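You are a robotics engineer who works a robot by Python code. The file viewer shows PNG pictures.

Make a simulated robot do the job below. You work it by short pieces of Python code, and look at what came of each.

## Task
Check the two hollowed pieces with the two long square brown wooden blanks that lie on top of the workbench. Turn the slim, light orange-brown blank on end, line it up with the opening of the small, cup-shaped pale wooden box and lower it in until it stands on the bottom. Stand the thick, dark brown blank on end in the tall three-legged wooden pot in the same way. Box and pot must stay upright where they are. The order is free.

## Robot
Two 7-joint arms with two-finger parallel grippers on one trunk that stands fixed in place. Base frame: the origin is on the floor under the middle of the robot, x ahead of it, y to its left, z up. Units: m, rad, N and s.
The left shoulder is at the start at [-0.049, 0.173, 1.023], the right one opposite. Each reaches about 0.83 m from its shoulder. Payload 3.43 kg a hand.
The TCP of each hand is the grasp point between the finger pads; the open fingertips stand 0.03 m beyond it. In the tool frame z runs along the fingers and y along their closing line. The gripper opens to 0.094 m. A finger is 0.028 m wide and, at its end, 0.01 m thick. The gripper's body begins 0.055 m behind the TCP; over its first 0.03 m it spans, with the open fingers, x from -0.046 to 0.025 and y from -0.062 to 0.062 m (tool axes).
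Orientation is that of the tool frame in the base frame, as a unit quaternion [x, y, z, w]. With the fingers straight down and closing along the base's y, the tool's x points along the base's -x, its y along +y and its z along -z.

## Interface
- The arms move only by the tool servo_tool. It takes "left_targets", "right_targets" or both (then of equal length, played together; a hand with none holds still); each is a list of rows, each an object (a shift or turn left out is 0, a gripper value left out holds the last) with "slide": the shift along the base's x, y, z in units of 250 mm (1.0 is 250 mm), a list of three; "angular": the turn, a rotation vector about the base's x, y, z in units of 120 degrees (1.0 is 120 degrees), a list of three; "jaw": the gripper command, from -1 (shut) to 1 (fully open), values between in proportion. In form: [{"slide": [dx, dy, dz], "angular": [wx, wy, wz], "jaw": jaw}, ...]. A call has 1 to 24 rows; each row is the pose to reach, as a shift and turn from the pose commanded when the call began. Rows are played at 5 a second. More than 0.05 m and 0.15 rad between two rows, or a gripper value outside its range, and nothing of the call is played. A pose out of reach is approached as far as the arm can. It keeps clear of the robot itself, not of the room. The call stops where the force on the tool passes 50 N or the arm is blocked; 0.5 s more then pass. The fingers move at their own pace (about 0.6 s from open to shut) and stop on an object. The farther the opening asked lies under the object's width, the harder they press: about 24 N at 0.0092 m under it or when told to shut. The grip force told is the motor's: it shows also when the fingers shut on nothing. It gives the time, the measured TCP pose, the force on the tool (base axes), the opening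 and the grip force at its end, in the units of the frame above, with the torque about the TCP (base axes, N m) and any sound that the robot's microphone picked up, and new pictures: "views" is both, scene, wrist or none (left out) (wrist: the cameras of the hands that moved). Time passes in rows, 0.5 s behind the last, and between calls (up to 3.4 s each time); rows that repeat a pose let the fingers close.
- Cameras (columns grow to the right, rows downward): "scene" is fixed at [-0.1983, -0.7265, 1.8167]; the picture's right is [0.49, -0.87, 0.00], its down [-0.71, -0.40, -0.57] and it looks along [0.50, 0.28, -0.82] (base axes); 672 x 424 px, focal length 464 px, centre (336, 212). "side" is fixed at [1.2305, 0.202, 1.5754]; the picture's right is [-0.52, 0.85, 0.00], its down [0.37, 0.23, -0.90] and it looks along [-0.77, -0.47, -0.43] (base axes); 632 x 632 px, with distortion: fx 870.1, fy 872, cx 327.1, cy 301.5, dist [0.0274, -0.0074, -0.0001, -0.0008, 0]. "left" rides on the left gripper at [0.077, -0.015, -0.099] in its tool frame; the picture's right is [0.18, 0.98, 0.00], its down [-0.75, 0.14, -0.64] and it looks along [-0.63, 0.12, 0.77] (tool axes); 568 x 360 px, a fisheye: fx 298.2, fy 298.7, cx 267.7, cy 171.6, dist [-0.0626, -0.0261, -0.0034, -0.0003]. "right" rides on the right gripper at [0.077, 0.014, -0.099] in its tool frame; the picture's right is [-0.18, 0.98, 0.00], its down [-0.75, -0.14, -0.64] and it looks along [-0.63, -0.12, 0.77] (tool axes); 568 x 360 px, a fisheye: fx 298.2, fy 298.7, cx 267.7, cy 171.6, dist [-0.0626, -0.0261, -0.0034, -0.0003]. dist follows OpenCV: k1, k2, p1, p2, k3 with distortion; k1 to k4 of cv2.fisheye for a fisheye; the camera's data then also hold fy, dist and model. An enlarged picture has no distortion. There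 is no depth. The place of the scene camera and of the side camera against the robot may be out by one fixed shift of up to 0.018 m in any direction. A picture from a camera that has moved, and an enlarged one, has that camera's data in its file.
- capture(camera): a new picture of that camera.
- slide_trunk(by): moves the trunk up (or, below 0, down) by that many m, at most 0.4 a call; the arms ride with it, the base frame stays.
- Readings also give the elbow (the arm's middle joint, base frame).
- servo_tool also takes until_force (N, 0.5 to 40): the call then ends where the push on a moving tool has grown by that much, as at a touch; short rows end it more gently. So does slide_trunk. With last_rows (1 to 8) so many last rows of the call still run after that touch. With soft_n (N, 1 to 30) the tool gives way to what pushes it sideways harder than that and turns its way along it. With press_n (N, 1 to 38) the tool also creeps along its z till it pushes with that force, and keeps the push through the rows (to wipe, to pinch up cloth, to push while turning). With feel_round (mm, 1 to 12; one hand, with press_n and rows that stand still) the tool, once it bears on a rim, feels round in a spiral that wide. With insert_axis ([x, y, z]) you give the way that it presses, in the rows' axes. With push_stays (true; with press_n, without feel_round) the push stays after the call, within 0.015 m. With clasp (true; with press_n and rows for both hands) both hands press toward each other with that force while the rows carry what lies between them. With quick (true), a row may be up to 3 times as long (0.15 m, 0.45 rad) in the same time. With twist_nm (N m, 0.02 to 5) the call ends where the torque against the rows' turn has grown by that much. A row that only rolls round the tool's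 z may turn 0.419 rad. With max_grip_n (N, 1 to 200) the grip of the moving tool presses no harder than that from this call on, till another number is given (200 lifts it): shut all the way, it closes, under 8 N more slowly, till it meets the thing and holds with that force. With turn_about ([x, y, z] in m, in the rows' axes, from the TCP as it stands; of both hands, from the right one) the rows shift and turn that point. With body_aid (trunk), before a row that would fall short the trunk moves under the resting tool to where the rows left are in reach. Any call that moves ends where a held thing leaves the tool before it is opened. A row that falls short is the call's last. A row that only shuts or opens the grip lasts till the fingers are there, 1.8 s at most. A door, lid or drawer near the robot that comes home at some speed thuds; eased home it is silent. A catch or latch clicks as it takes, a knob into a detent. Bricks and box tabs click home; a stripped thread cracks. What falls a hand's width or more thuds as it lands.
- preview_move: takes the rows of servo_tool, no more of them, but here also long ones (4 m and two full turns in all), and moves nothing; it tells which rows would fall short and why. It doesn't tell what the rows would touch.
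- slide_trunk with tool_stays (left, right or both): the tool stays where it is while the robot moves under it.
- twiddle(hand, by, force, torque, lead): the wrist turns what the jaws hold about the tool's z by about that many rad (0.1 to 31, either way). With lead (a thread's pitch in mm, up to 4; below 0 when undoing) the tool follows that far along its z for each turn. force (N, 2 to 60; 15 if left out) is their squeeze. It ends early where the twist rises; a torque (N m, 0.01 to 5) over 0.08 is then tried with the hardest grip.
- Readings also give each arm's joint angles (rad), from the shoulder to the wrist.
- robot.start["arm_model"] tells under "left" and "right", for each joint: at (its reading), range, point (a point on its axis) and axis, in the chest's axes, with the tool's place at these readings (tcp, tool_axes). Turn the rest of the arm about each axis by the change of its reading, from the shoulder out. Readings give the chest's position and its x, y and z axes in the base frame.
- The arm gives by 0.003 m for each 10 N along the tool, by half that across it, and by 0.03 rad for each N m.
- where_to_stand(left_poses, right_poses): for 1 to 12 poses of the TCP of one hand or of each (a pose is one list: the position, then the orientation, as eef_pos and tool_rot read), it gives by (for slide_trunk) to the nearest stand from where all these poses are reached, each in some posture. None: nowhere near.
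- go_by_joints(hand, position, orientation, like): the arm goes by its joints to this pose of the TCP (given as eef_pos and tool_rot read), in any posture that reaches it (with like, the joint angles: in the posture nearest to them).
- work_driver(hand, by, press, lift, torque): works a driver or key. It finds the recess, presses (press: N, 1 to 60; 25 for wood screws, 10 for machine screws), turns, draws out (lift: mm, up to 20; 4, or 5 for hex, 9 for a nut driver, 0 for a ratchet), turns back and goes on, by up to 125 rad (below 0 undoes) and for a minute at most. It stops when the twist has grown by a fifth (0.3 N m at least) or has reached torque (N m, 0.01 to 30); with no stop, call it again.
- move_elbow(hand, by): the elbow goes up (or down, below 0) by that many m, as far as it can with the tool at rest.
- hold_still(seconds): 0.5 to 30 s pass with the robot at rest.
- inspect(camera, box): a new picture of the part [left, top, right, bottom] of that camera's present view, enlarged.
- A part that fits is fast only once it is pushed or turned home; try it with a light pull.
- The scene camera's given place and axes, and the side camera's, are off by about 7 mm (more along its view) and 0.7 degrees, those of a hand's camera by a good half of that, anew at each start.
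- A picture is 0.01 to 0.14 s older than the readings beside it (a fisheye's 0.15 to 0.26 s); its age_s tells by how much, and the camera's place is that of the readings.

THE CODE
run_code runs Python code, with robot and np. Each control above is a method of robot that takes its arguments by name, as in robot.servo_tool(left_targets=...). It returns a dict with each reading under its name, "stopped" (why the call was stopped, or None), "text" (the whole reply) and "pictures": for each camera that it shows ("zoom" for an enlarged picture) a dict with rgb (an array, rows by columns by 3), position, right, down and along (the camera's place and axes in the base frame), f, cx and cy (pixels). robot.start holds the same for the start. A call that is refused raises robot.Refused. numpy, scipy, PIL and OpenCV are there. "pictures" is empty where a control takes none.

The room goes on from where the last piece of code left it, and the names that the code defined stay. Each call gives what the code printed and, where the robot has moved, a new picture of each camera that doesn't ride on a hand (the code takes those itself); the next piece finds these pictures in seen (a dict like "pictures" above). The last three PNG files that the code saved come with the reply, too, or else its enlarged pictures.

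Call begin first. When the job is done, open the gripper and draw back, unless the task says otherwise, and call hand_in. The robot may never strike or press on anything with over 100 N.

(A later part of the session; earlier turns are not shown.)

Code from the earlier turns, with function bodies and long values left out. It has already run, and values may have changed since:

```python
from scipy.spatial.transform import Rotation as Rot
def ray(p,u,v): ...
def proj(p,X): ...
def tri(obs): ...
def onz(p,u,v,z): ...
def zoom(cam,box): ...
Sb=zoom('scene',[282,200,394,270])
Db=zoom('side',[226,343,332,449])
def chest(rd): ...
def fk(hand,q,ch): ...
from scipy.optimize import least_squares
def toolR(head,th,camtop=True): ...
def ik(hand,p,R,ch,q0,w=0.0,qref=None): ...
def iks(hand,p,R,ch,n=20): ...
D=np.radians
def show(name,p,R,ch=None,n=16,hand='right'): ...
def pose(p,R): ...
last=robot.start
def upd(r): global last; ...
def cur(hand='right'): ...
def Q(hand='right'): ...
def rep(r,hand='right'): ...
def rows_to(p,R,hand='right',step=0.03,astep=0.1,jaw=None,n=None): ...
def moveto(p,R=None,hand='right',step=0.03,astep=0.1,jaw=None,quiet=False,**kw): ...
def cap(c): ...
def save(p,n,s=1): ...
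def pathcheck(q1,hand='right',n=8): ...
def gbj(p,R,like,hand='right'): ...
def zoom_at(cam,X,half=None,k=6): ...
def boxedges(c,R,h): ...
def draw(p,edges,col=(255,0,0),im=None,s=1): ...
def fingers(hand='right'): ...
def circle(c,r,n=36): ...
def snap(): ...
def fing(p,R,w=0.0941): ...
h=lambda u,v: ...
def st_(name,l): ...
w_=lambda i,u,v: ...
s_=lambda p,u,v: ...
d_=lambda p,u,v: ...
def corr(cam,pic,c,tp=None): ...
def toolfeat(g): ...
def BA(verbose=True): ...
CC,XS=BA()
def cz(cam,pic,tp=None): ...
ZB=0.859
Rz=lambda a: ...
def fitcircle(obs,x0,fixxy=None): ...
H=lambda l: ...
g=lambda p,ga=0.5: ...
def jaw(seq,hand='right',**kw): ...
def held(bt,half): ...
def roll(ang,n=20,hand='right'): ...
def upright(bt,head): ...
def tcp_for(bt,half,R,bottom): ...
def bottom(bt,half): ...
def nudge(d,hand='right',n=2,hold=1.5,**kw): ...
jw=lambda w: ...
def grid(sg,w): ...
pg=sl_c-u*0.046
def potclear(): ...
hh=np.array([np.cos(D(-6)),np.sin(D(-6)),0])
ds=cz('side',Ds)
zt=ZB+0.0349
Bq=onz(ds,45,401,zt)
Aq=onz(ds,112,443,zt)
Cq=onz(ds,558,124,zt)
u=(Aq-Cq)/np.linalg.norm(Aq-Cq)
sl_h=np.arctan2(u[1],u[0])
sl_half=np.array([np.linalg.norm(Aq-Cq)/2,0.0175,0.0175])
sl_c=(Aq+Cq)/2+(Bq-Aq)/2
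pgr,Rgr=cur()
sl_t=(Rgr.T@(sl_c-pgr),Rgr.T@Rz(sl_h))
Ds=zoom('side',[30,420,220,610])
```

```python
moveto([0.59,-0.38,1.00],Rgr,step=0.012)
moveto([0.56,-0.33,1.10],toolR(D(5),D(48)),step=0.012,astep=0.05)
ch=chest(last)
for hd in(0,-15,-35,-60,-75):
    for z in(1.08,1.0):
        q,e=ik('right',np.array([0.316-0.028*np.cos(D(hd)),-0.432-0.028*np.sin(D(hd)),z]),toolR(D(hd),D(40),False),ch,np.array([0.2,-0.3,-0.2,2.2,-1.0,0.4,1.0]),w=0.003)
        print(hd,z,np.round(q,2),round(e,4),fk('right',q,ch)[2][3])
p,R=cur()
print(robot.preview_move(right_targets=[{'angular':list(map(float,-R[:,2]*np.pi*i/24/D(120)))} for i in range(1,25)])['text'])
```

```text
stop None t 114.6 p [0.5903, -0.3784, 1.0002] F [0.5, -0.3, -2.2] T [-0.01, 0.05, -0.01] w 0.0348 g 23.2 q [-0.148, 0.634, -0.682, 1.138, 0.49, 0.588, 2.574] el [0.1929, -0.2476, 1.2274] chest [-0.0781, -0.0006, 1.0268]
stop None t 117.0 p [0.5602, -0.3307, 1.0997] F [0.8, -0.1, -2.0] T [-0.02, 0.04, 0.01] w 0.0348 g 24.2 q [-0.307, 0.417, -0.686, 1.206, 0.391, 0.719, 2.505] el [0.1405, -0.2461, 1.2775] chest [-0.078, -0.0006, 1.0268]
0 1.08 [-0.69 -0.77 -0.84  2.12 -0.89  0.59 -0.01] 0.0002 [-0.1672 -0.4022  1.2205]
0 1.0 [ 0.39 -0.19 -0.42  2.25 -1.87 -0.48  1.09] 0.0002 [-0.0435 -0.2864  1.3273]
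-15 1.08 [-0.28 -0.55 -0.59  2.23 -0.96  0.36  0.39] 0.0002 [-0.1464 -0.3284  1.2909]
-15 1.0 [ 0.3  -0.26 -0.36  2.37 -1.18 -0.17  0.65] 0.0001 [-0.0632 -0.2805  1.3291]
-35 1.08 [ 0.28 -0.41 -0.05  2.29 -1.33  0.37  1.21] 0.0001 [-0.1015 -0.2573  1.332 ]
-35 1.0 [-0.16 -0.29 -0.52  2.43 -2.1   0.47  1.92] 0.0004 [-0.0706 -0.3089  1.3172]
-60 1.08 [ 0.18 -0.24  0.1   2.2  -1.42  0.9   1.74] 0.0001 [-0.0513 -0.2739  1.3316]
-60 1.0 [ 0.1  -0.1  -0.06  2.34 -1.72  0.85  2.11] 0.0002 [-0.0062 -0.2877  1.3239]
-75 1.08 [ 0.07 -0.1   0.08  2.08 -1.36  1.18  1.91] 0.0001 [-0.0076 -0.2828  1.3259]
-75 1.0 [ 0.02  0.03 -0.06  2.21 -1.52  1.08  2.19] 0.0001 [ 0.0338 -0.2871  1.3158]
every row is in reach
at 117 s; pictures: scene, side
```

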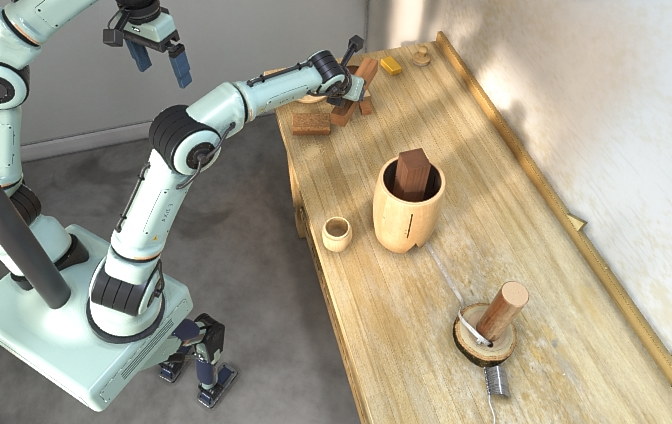

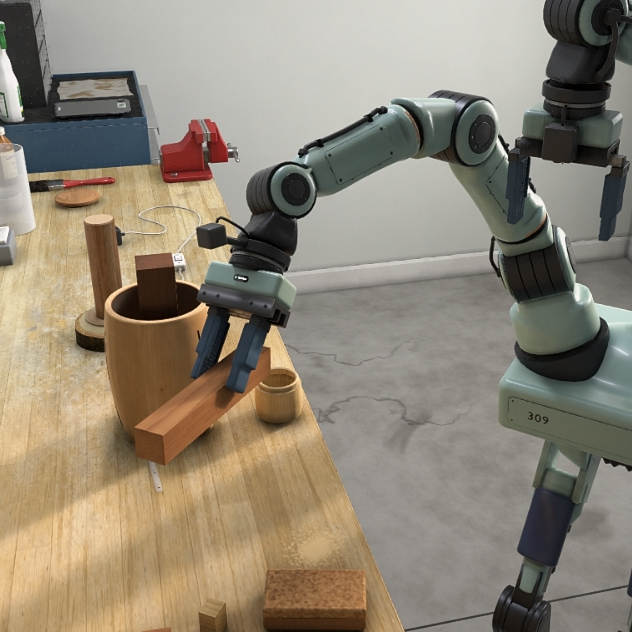

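```python
r=roll(-np.pi/2)
if not r['stopped']:r=roll(-np.pi/2)
def upright(bt,head,th=40):
    R=toolR(head,D(th),False);b=R@bt[1][:,0]
    return Rot.align_vectors([[0,0,-1.]],[b])[0].as_matrix()@R
bx=XS['box'].copy()
moveto([0.40,-0.33,1.12],upright(sl_t,D(-35)),step=0.015,astep=0.05)
Rb=upright(sl_t,D(-60));pb=tcp_for(sl_t,sl_half,Rb,[bx[0],bx[1],bx[2]+0.05]);print(pb)
print(robot.preview_move(right_targets=rows_to(pb,Rb)+rows_to(pb-[0,0,0.11],Rb,n=1))['text'])
moveto(pb,Rb,step=0.012,astep=0.05)
upd(robot.hold_still(seconds=1));rep(last)
p,R=cur();E=held(sl_t,sl_half)+circle(bx,0.0263)
A=zoom_at('side',p+[0,-0.02,-0.07],k=2.5);B=zoom_at('scene',p+[0,-0.02,-0.07],k=3.5);save(draw(cz('side',A),E),'b.png');save(draw(cz('scene',B),E),'c.png')
```

```text
stop None t 121.6 p [0.5602, -0.3309, 1.1001] F [-0.2, 0.4, -1.6] T [-0.01, 0.03, 0.01] w 0.0348 g 23.3 q [-0.106, 0.37, -0.363, 1.211, 0.152, 0.686, 1.075] el [0.1328, -0.2702, 1.2757] chest [-0.0781, -0.0006, 1.0268]
stop None t 126.1 p [0.5607, -0.3328, 1.1011] F [-0.1, -0.3, -1.3] T [0.0, 0.07, 0.0] w 0.0348 g 24.0 q [0.106, 0.353, -0.049, 1.213, -0.058, 0.679, -0.368] el [0.128, -0.2885, 1.2702] chest [-0.0781, -0.0007, 1.0268]
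stop None t 129.7 p [0.3981, -0.3271, 1.1199] F [-0.9, -0.3, -1.1] T [0.05, 0.05, 0.02] w 0.0348 g 23.7 q [-0.337, -0.131, -0.206, 1.983, -1.323, 0.805, 1.367] el [-0.0183, -0.2953, 1.321] chest [-0.0781, -0.0007, 1.0268]
[ 0.3024 -0.4044  1.1088]
every row is in reach
stop None t 132.4 p [0.305, -0.4063, 1.108] F [0.2, 0.0, -2.0] T [0.0, 0.02, 0.01] w 0.0348 g 24.1 q [-0.283, -0.278, -0.241, 2.133, -1.414, 1.065, 1.662] el [-0.0628, -0.3066, 1.3176] chest [-0.0782, -0.001, 1.0281]
stop None t 133.4 p [0.3052, -0.4061, 1.108] F [-0.8, 0.4, -1.6] T [0.02, 0.05, -0.02] w 0.0348 g 23.8 q [-0.283, -0.278, -0.241, 2.131, -1.414, 1.065, 1.662] el [-0.0628, -0.3066, 1.3176] chest [-0.0782, -0.001, 1.0281]
at 133 s; pictures: scene, side, b.png, c.png
```

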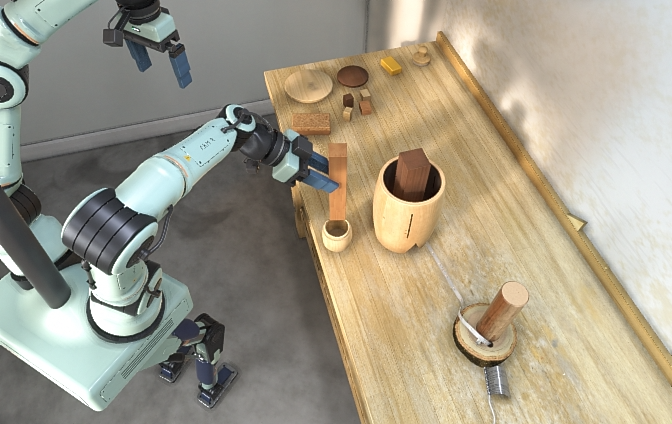

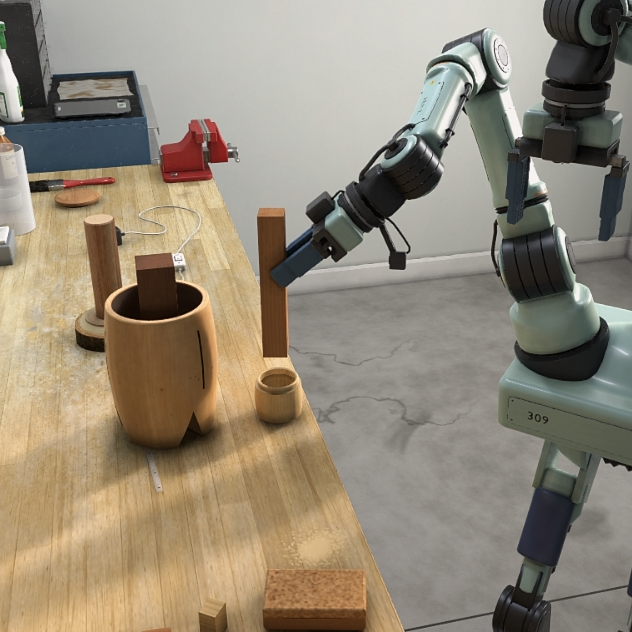

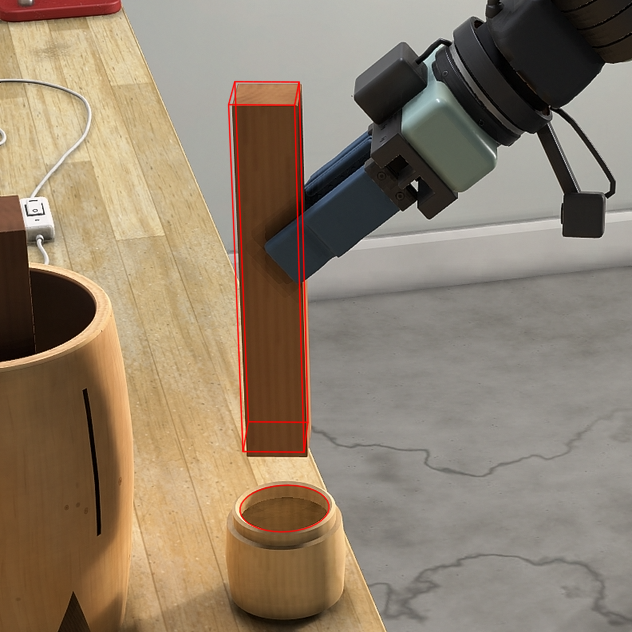

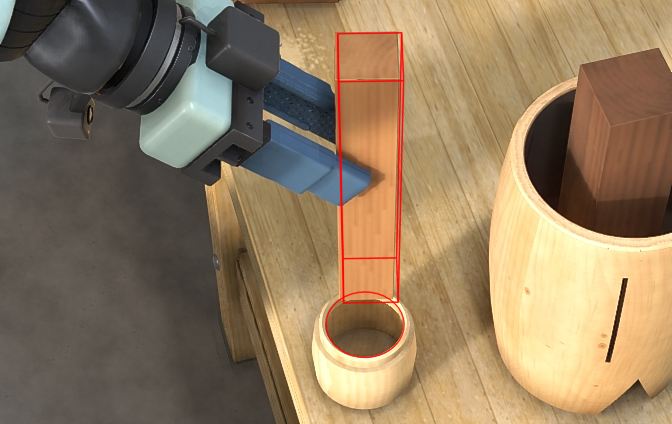

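```python
nudge([0,0,-0.028],n=8,hold=1.0,until_force=3)
def shots():
    b=bottom(sl_t,sl_half);t=b+[0,0,0.2]
    mid=(b+bx)/2 if b[2]>bx[2] else bx
    return dict(db=cz('side',zoom_at('side',mid-[0,0,0.008],k=6)),sb=cz('scene',zoom_at('scene',mid-[0,0,0.008],k=6)),dt=cz('side',zoom_at('side',t-[0,0,0.02],k=6)),st=cz('scene',zoom_at('scene',t-[0,0,0.02],k=6)))
Z=shots()
def comp(a,b):
    im=np.zeros((632,632+672,3),np.uint8);im[:,:632]=a;im[:424,632:]=b;return im
save(comp(Z['db']['rgb'],Z['sb']['rgb']),'a.png');save(comp(Z['dt']['rgb'],Z['st']['rgb']),'b.png')
```

```text
None [0.3034, -0.4061, 1.0813] [0.2, -0.1, -0.9] [0.03, 0.05, 0.03]
at 136 s; pictures: scene, side, a.png, b.png
```

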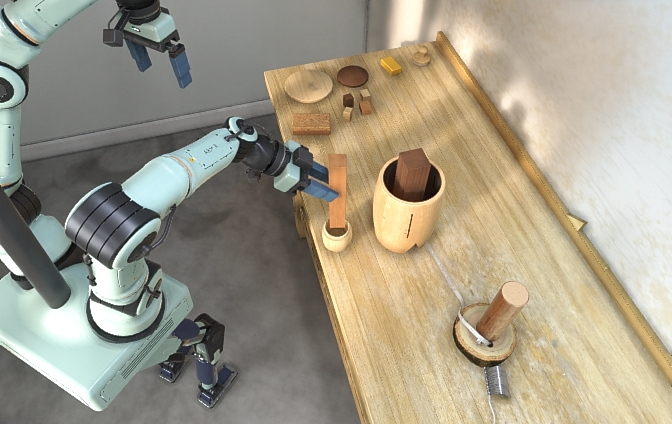

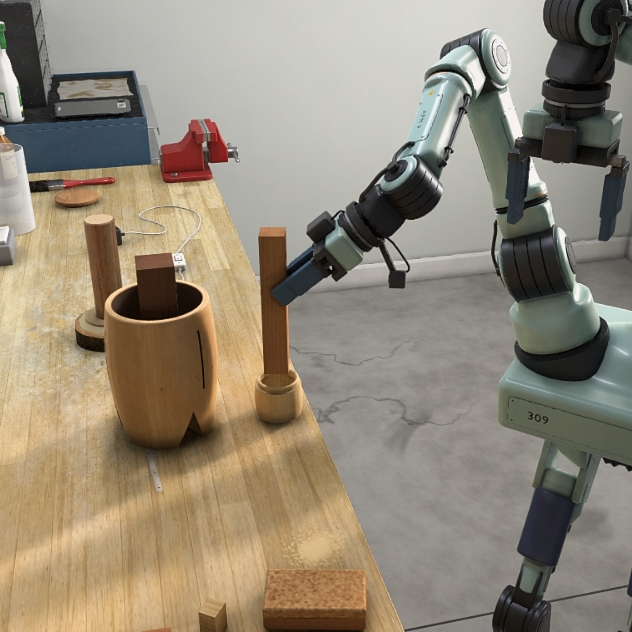

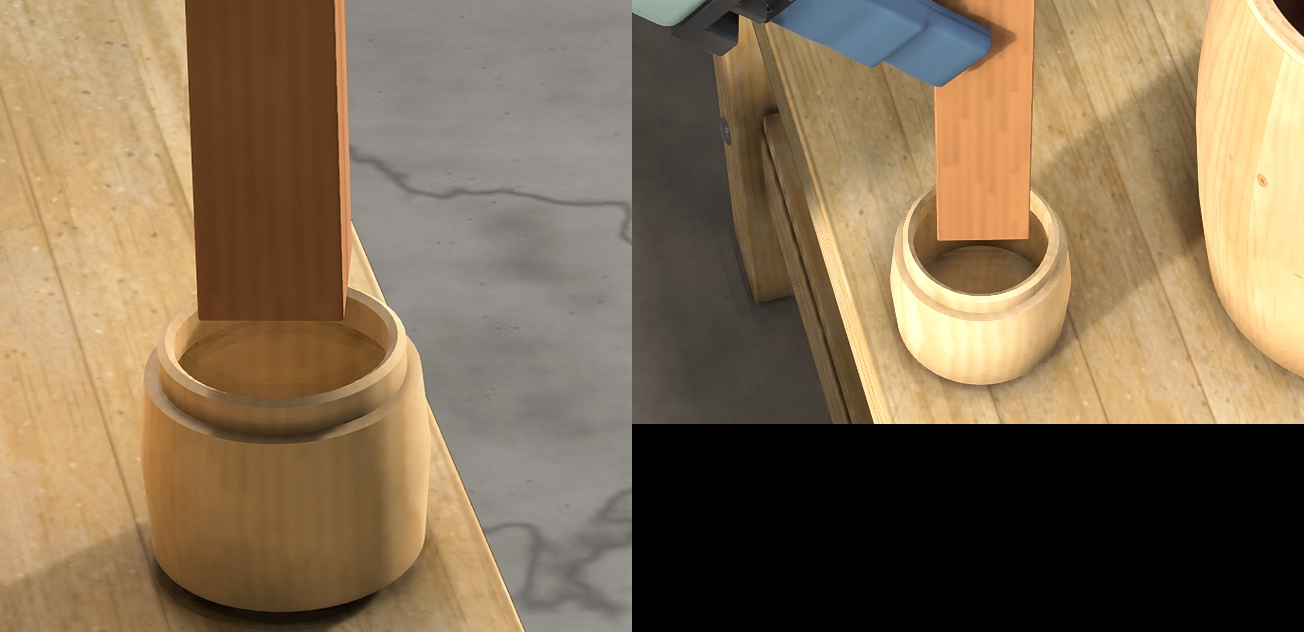

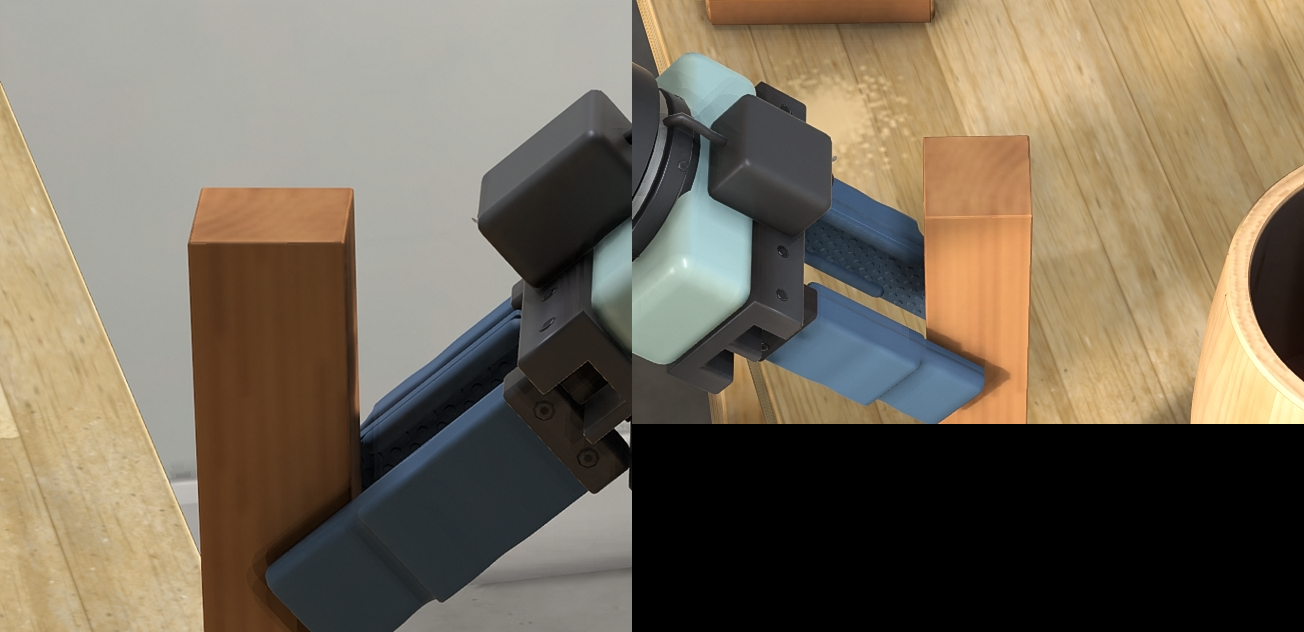

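```python
from scipy.ndimage import map_coordinates,gaussian_filter
def edgepts(p,P0,P1,rng=4,thr=3):
    # P0 points on the model edge, P1 points a little along it; returns refined pixel positions and normals
    im=gaussian_filter(p['rgb'].astype(float),(0.8,0.8,0));a=proj(p,P0);b=proj(p,P1);t=b-a;t/=np.linalg.norm(t,axis=1)[:,None];n=np.stack([-t[:,1],t[:,0]],1)
    s=np.arange(-rng-1,rng+1.01,0.25);out=[]
    for i in range(len(a)):
        if not(8<a[i,0]<im.shape[1]-8 and 8<a[i,1]<im.shape[0]-8):continue
        pr=np.mean([[map_coordinates(im[...,c],[(a[i]+k*t[i])[1]+s*n[i,1],(a[i]+k*t[i])[0]+s*n[i,0]],order=1) for c in range(3)] for k in(-1,0,1)],0)
        gr=np.linalg.norm(pr[:,8:]-pr[:,:-8],axis=0);j=gr.argmax()
        if gr[j]>thr and 0<j<len(gr)-1:out.append((i,a[i]+s[j+4]*n[i],n[i]))
    return out
db0=cz('side',Db);sb0=cz('scene',Sb)
def fitrim(pd,ps,x0,angs=None):
    x=np.array(x0,float);lat=np.array(pd['right'])
    an=np.linspace(0,2*np.pi,72,endpoint=False) if angs is None else angs
    pts=lambda x,k,cam,an:x[:3]+(lat*x[5] if cam else 0)+x[3+k]*np.stack([np.cos(an),np.sin(an),0*an],1)
    for it in range(3):
        ob=[(cam,p,k,edgepts(p,pts(x,k,cam,an),pts(x,k,cam,an+0.01),rng=3 if it<1 else 2)) for cam,p in enumerate((pd,ps)) for k in(0,1)]
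        def f(x):
            e=[]
            for cam,p,k,l in ob:
                uv=proj(p,pts(x,k,cam,an));e+=[np.dot(uv[i]-m,n) for i,m,n in l]
            return np.array(e)
        s=least_squares(f,x,loss='cauchy',f_scale=0.5,x_scale=0.001);x=s.x
    return x,np.median(np.abs(f(x)))
c0,_=tri([(sb0,331,165),(db0,309,208)]);print(c0,_)
lat=np.array(db0['right']);c0=c0+lat*np.dot(onz(db0,309,208,c0[2])-c0,lat)
rim,e=fitrim(db0,sb0,[*c0,0.0263,0.0302,np.dot(onz(sb0,331,165,c0[2])-c0,lat)]);print(rim*1000,e)
def sfix(p):
    p=dict(p);p['position']=p['position']-lat*rim[5];return p
SG=np.array([[i,j,k] for i in(-1,1) for j in(-1,1) for k in(-1,1)])
def fitblank(Z,cl,x0=None):
    p,R=cur();c=p+R@sl_t[0];Rm=R@sl_t[1]
    pics={k:(sfix(v) if k[0]=='s' else v) for k,v in Z.items()}
    def corners(x):return c+x[:3]+(SG*np.array([x[6],x[7],x[7]]))@(Rot.from_rotvec(x[3:6]).as_matrix()@Rm).T
    x=np.array([0,0,0,0,0,0,sl_half[0],0.0175]);ids=[np.linalg.norm(proj(pics[k],corners(x))-[u,v],axis=1).argmin() for k,u,v in cl]
    f=lambda x:np.concatenate([proj(pics[k],corners(x)[i])[0]-[u,v] for i,(k,u,v) in zip(ids,cl)])
    s=least_squares(f,x,x_scale=0.001);x=s.x;print(ids,np.round(f(x),1))
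    return c+x[:3],Rot.from_rotvec(x[3:6]).as_matrix()@Rm,np.array([x[6],x[7],x[7]]),pics
cl=[('db',198,320),('db',343,320),('dt',188,242),('dt',344,242),('dt',202,188),('dt',353,188),('sb',305,240),('sb',397,239),('st',292,216),('st',400,215),('st',291,137),('st',397,135)]
c,Rm,hf,pics=fitblank(Z,cl);b=c+Rm[:,0]*hf[0]
print('half',hf*1000,'axis',Rm[:,0],'bottom-rim mm',(b-rim[:3])*1000)
E=boxedges(c,Rm,hf)+circle(rim[:3],rim[3])
save(comp(draw(pics['db'],E),draw(pics['sb'],E)),'a.png');save(comp(draw(db0,circle(rim[:3],rim[3])+circle(rim[:3],rim[4])),draw(sfix(sb0),circle(rim[:3],rim[3])+circle(rim[:3],rim[4]))),'b.png')
```

```text
[ 0.3158 -0.4322  0.9185] [8.62748228957203e-05, 8.62748228957064e-05]
[ 316.2421 -432.2477  919.0039   26.393    30.485     0.4991] 0.23203116718955388
[np.int64(4), np.int64(5), np.int64(0), np.int64(1), np.int64(2), np.int64(3), np.int64(7), np.int64(6), np.int64(3), np.int64(2), np.int64(1), np.int64(0)] [ 0.6 -0.3 -0.7  0.4 -0.3  0.8 -1.2  1.1 -0.8 -1.3 -0.7 -1.   0.6  0.2 -0.9 -0.5 -0.8  1.4 -0.9  0.6 -1.  -0.8 -1.4 -0.5]
half [106.6514  17.272   17.272 ] axis [ 0.0081  0.0036 -1.    ] bottom-rim mm [ 3.3382  1.268  18.5553]
at 136 s; pictures: a.png, b.png
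```

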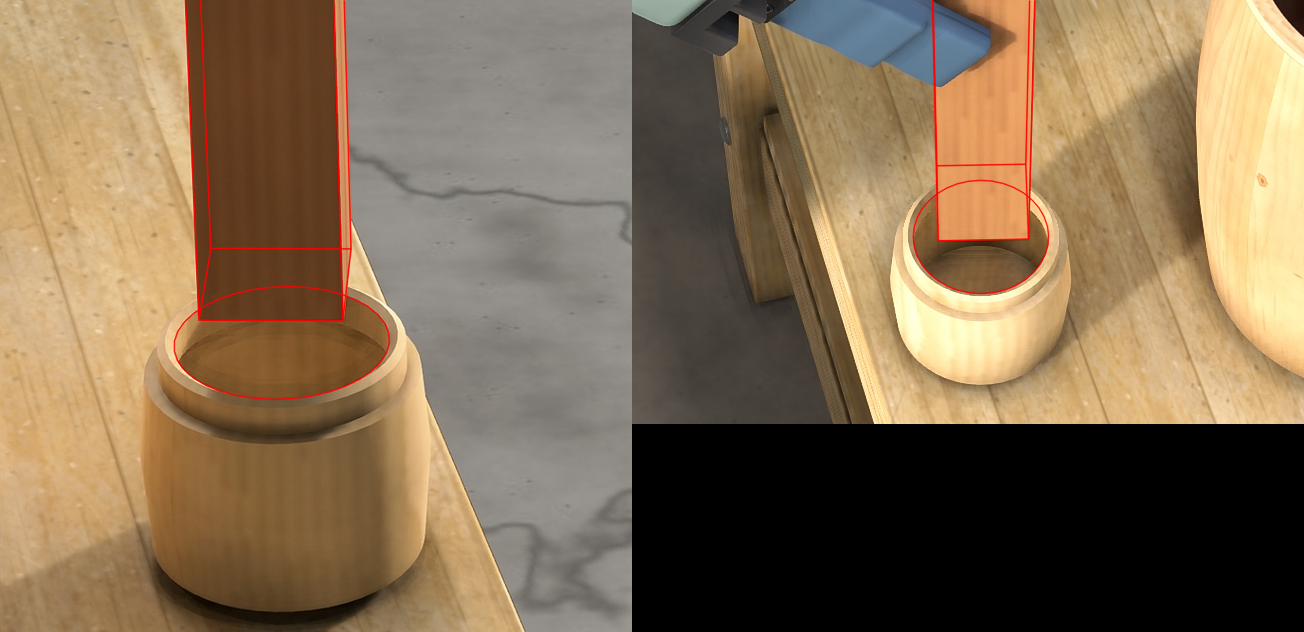

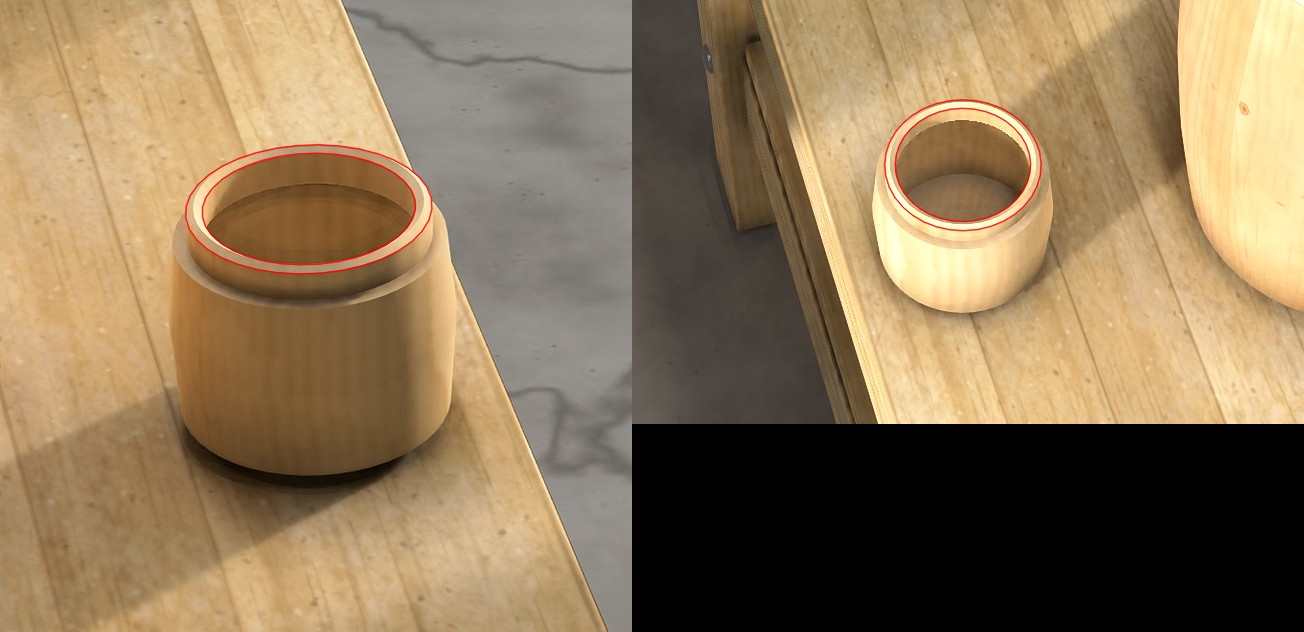

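```python
hf=np.array([hf[0],0.0174,0.0174])
def autofit(c,Rm,verbose=True,rng0=7):
    Z=shots();pics={k:(sfix(v) if k[0]=='s' else v) for k,v in Z.items()}
    def corners(x):return c+x[:3]+(SG*hf)@(Rot.from_rotvec(x[3:6]).as_matrix()@Rm).T
    ed={'d':[(4,5),(0,1),(2,3),(0,4),(3,7),(0,2)],'s':[(7,6),(3,2),(1,0),(3,7),(2,6),(1,3),(0,2)]}
    x=np.zeros(6);ts=np.linspace(0.03,0.97,40)
    for rng in(rng0,4,2):
        V=corners(x);ob=[]
        for k,p in pics.items():
            for a,b_ in ed[k[0]]:
                t=ts if abs(a-b_)==4 else np.linspace(0.15,0.85,15)
                P0=V[a]+np.outer(t,V[b_]-V[a]);m=P0[:,2]>rim[2]+0.001
                if not m.any():continue
                t=t[m];P0=P0[m]
                ob.append((p,a,b_,t,edgepts(p,P0,P0+0.001*(V[b_]-V[a]),rng=rng)))
        def f(x):
            V=corners(x);e=[]
            for p,a,b_,t,l in ob:
                uv=proj(p,V[a]+np.outer(t,V[b_]-V[a]));e+=[np.dot(uv[i]-m,n) for i,m,n in l]
            return np.array(e)
        x=least_squares(f,x,loss='cauchy',f_scale=0.3*rng,x_scale=0.001).x
    c2=c+x[:3];R2=Rot.from_rotvec(x[3:6]).as_matrix()@Rm;b=c2+R2[:,0]*hf[0]
    atrim=b+R2[:,0]*(rim[2]-b[2])/R2[2,0]
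    print('res',np.median(np.abs(f(x))).round(2),'axis',R2[:,0],'bottom-rim mm',(b-rim[:3])*1000,'axis at rim',(atrim-rim[:3])[:2]*1000)
    E=boxedges(c2,R2,hf)+circle(rim[:3],rim[3])
    save(comp(draw(pics['db'],E),draw(pics['sb'],E)),'b.png');save(comp(pics['db']['rgb'],pics['sb']['rgb']),'a.png')
    return c2,R2
c,Rm=autofit(c,Rm,rng0=4)
print('tool says',cur()[1]@sl_t[1][:,0])
def adjust(c,Rm,d,w=np.zeros(3),n=4,**kw):
    # shift the blank's foot by d and turn by w about the foot
    b=c+Rm[:,0]*hf[0];p,R=cur();Rw=Rot.from_rotvec(w).as_matrix()
    dp=b+d+Rw@(p-b)-p
    r=upd(robot.servo_tool(right_targets=[{'slide':list(map(float,dp*(i+1)/n/0.25)),'angular':list(map(float,w*(i+1)/n/D(120)))} for i in range(n)],**kw));s=r['stopped']
    r=upd(robot.hold_still(seconds=1.0));print(s,r['right_eef_pos'],r['right_ft_force'],r['right_torque'])
    return b+d+Rw@(c-b),Rw@Rm,s
b=c+Rm[:,0]*hf[0]
c,Rm,s=adjust(c,Rm,rim[:3]+[0,0,0.006]-b,0.7*np.cross(Rm[:,0],[0,0,-1.]),n=6,until_force=3)
c,Rm=autofit(c,Rm)
```

```text
res 0.43 axis [ 0.0091  0.004  -1.    ] bottom-rim mm [ 3.3853  1.2931 18.634 ] axis at rim [3.5545 1.3684]
tool says [ 0.0004 -0.0024 -1.    ]
None [0.3017, -0.4074, 1.0687] [-0.2, 0.8, -0.8] [-0.02, 0.01, -0.02]
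res 0.37 axis [-0.0018 -0.0009 -1.    ] bottom-rim mm [0.009  0.1466 6.2925] axis at rim [-0.0022  0.1408]
at 139 s; pictures: scene, side, b.png, a.png
```

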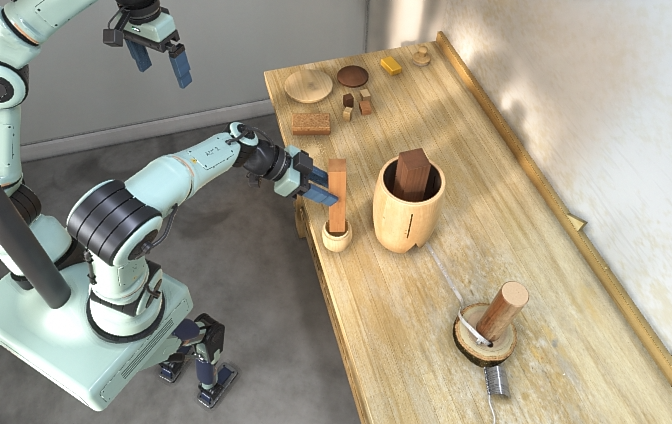

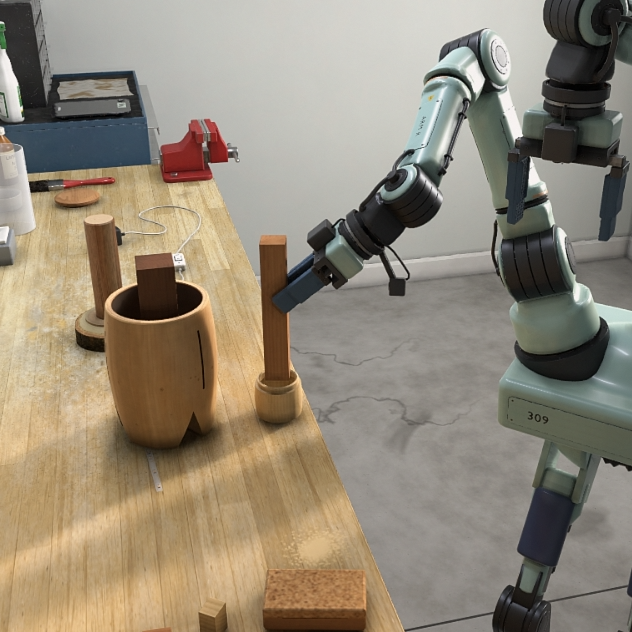

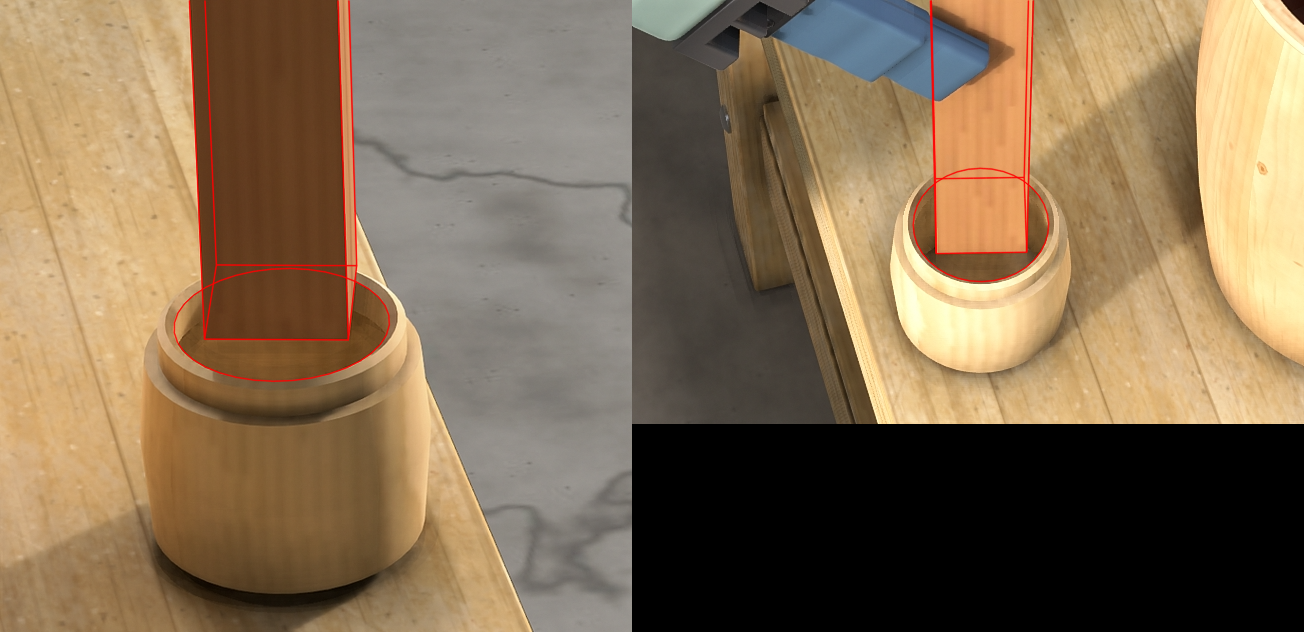

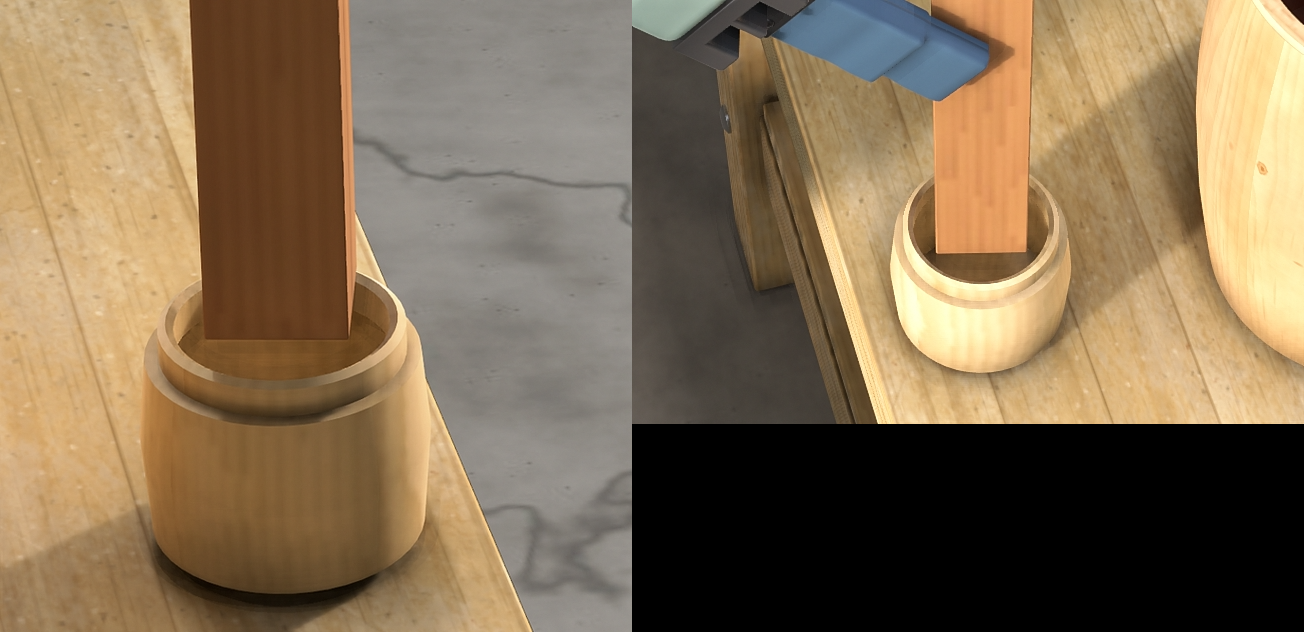

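```python
z0=cur()[0][2]
c0_,R0_=c.copy(),Rm.copy()
c,Rm,s=adjust(c,Rm,np.array([0,-0.0001,-0.016]),n=16,until_force=2.5)
if s:c=c0_+[0,0,cur()[0][2]-z0]
c,Rm=autofit(c,Rm)
```

```text
None [0.3008, -0.4057, 1.053] [-0.2, -0.9, -2.0] [0.01, 0.03, -0.01]
res 0.26 axis [ 0.0115  0.008  -0.9999] bottom-rim mm [ 3.7065  1.7161 -9.0842] axis at rim [3.6024 1.643 ]
at 144 s; pictures: scene, side, b.png, a.png
```

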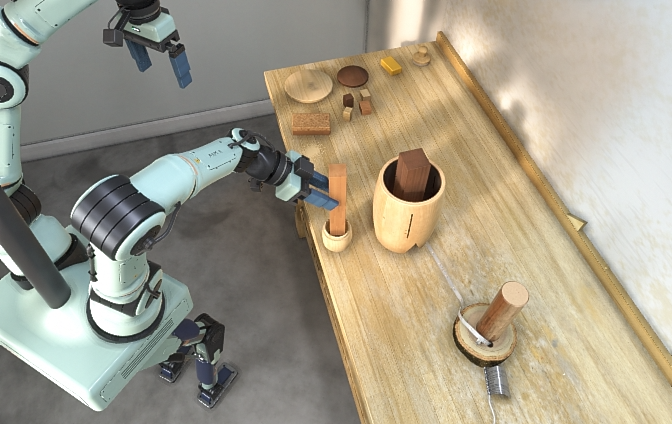

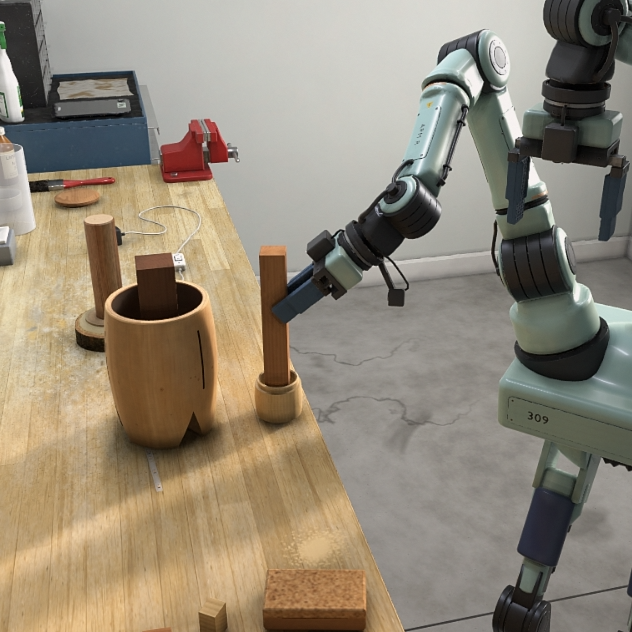

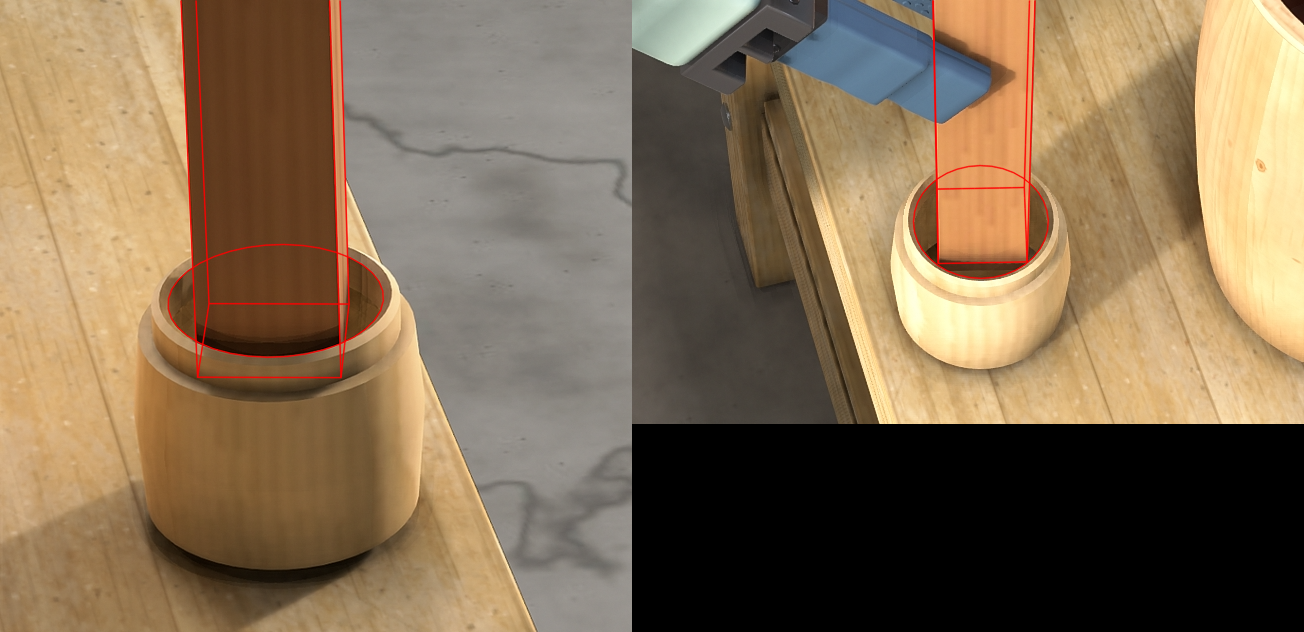

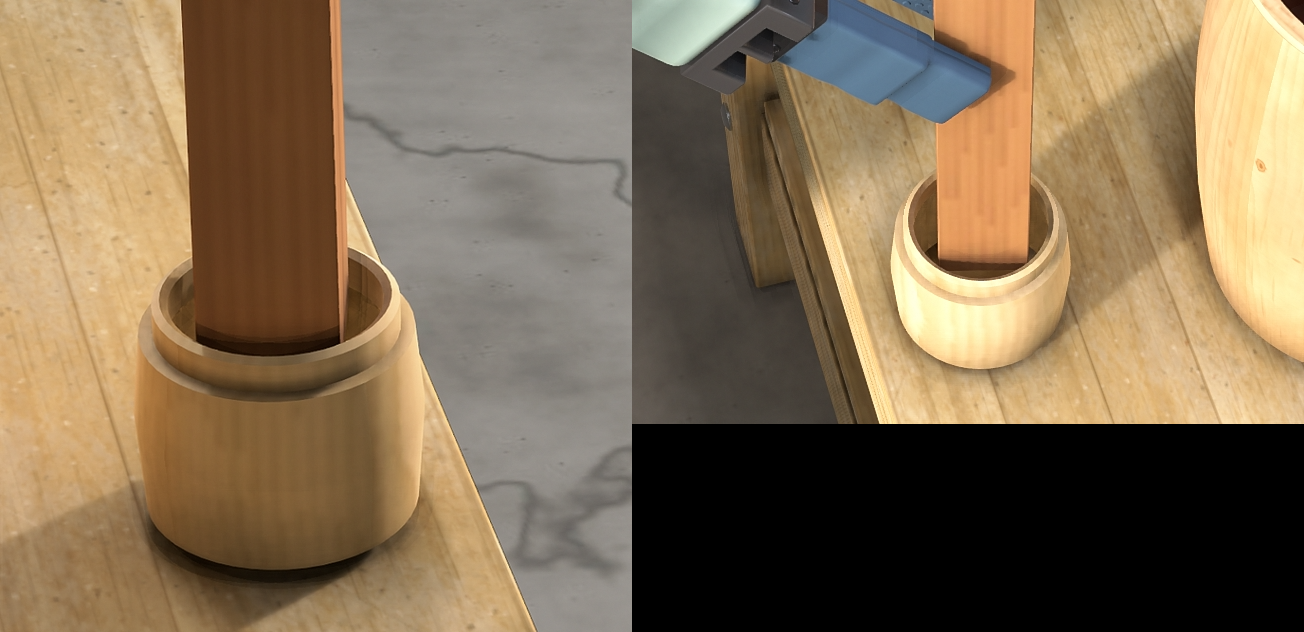

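```python
r=nudge([0,0,-0.024],n=16,hold=1.0,until_force=2.5)
Z=shots();E=circle(rim[:3],rim[3])
save(comp(draw(Z['db'],E),draw(sfix(Z['sb']),E)),'a.png')
print('depth',(z0-cur()[0][2])*1000-6.3)
```

```text
None [0.3007, -0.4059, 1.0281] [0.1, 0.2, -1.8] [0.0, 0.03, 0.01]
depth 34.29999999999997
at 148 s; pictures: scene, side, a.png
```

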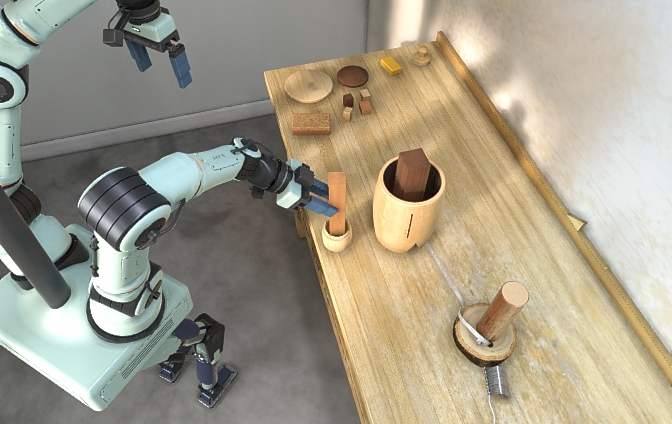

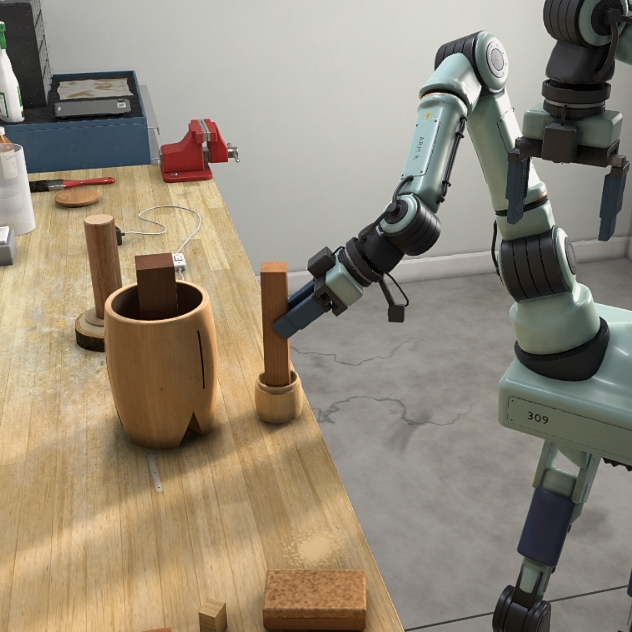

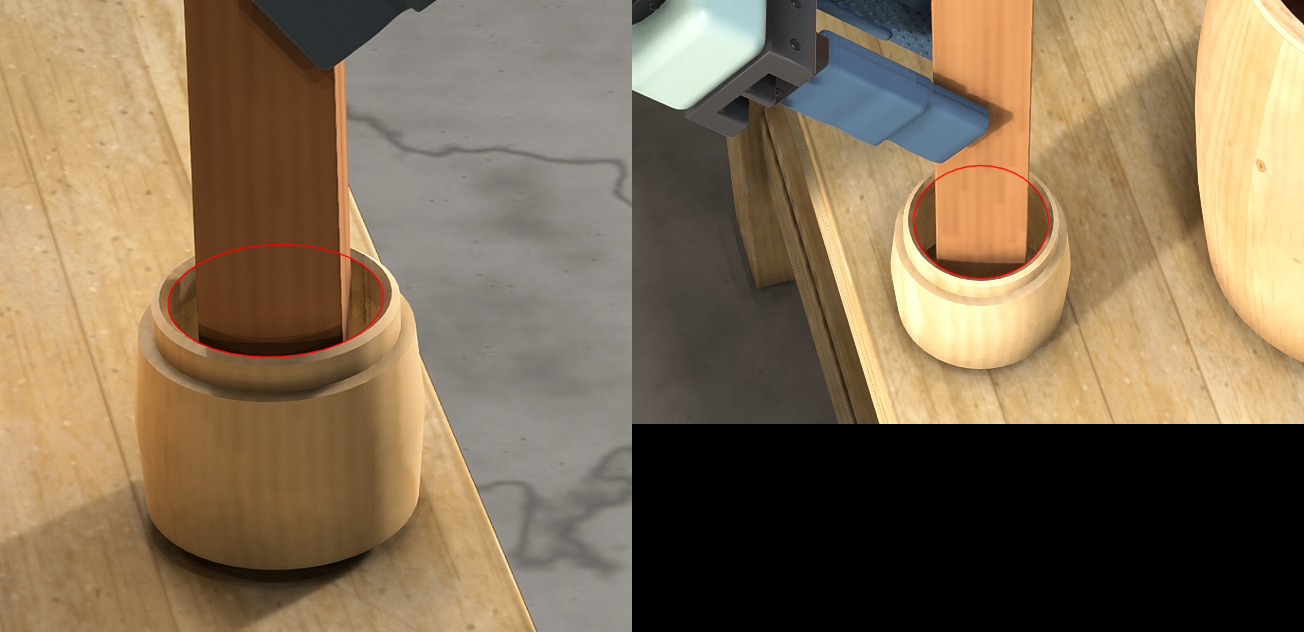

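```python
r=nudge([0,0,-0.024],n=24,hold=2.0,until_force=2.5)
print('depth',(z0-cur()[0][2])*1000-6.3)
for i in range(5):
    if r['right_ft_force'][2]>-0.3:break
    r=nudge([0,0,-0.0005],hold=2.0)
print('depth',(z0-cur()[0][2])*1000-6.3)
Z=shots()
save(comp(draw(Z['db'],E),draw(sfix(Z['sb']),E)),'a.png')
```

```text
stopped in row 20 (right hand): the force on the tool changed by as much as was asked; the commanded pose now lies on the row's line, as far along as the tool got [0.3005, -0.4067, 1.0086] [-1.1, -0.3, 0.1] [0.0, 0.02, 0.02]
depth 53.80000000000005
depth 53.80000000000005
at 155 s; pictures: scene, side, a.png
```

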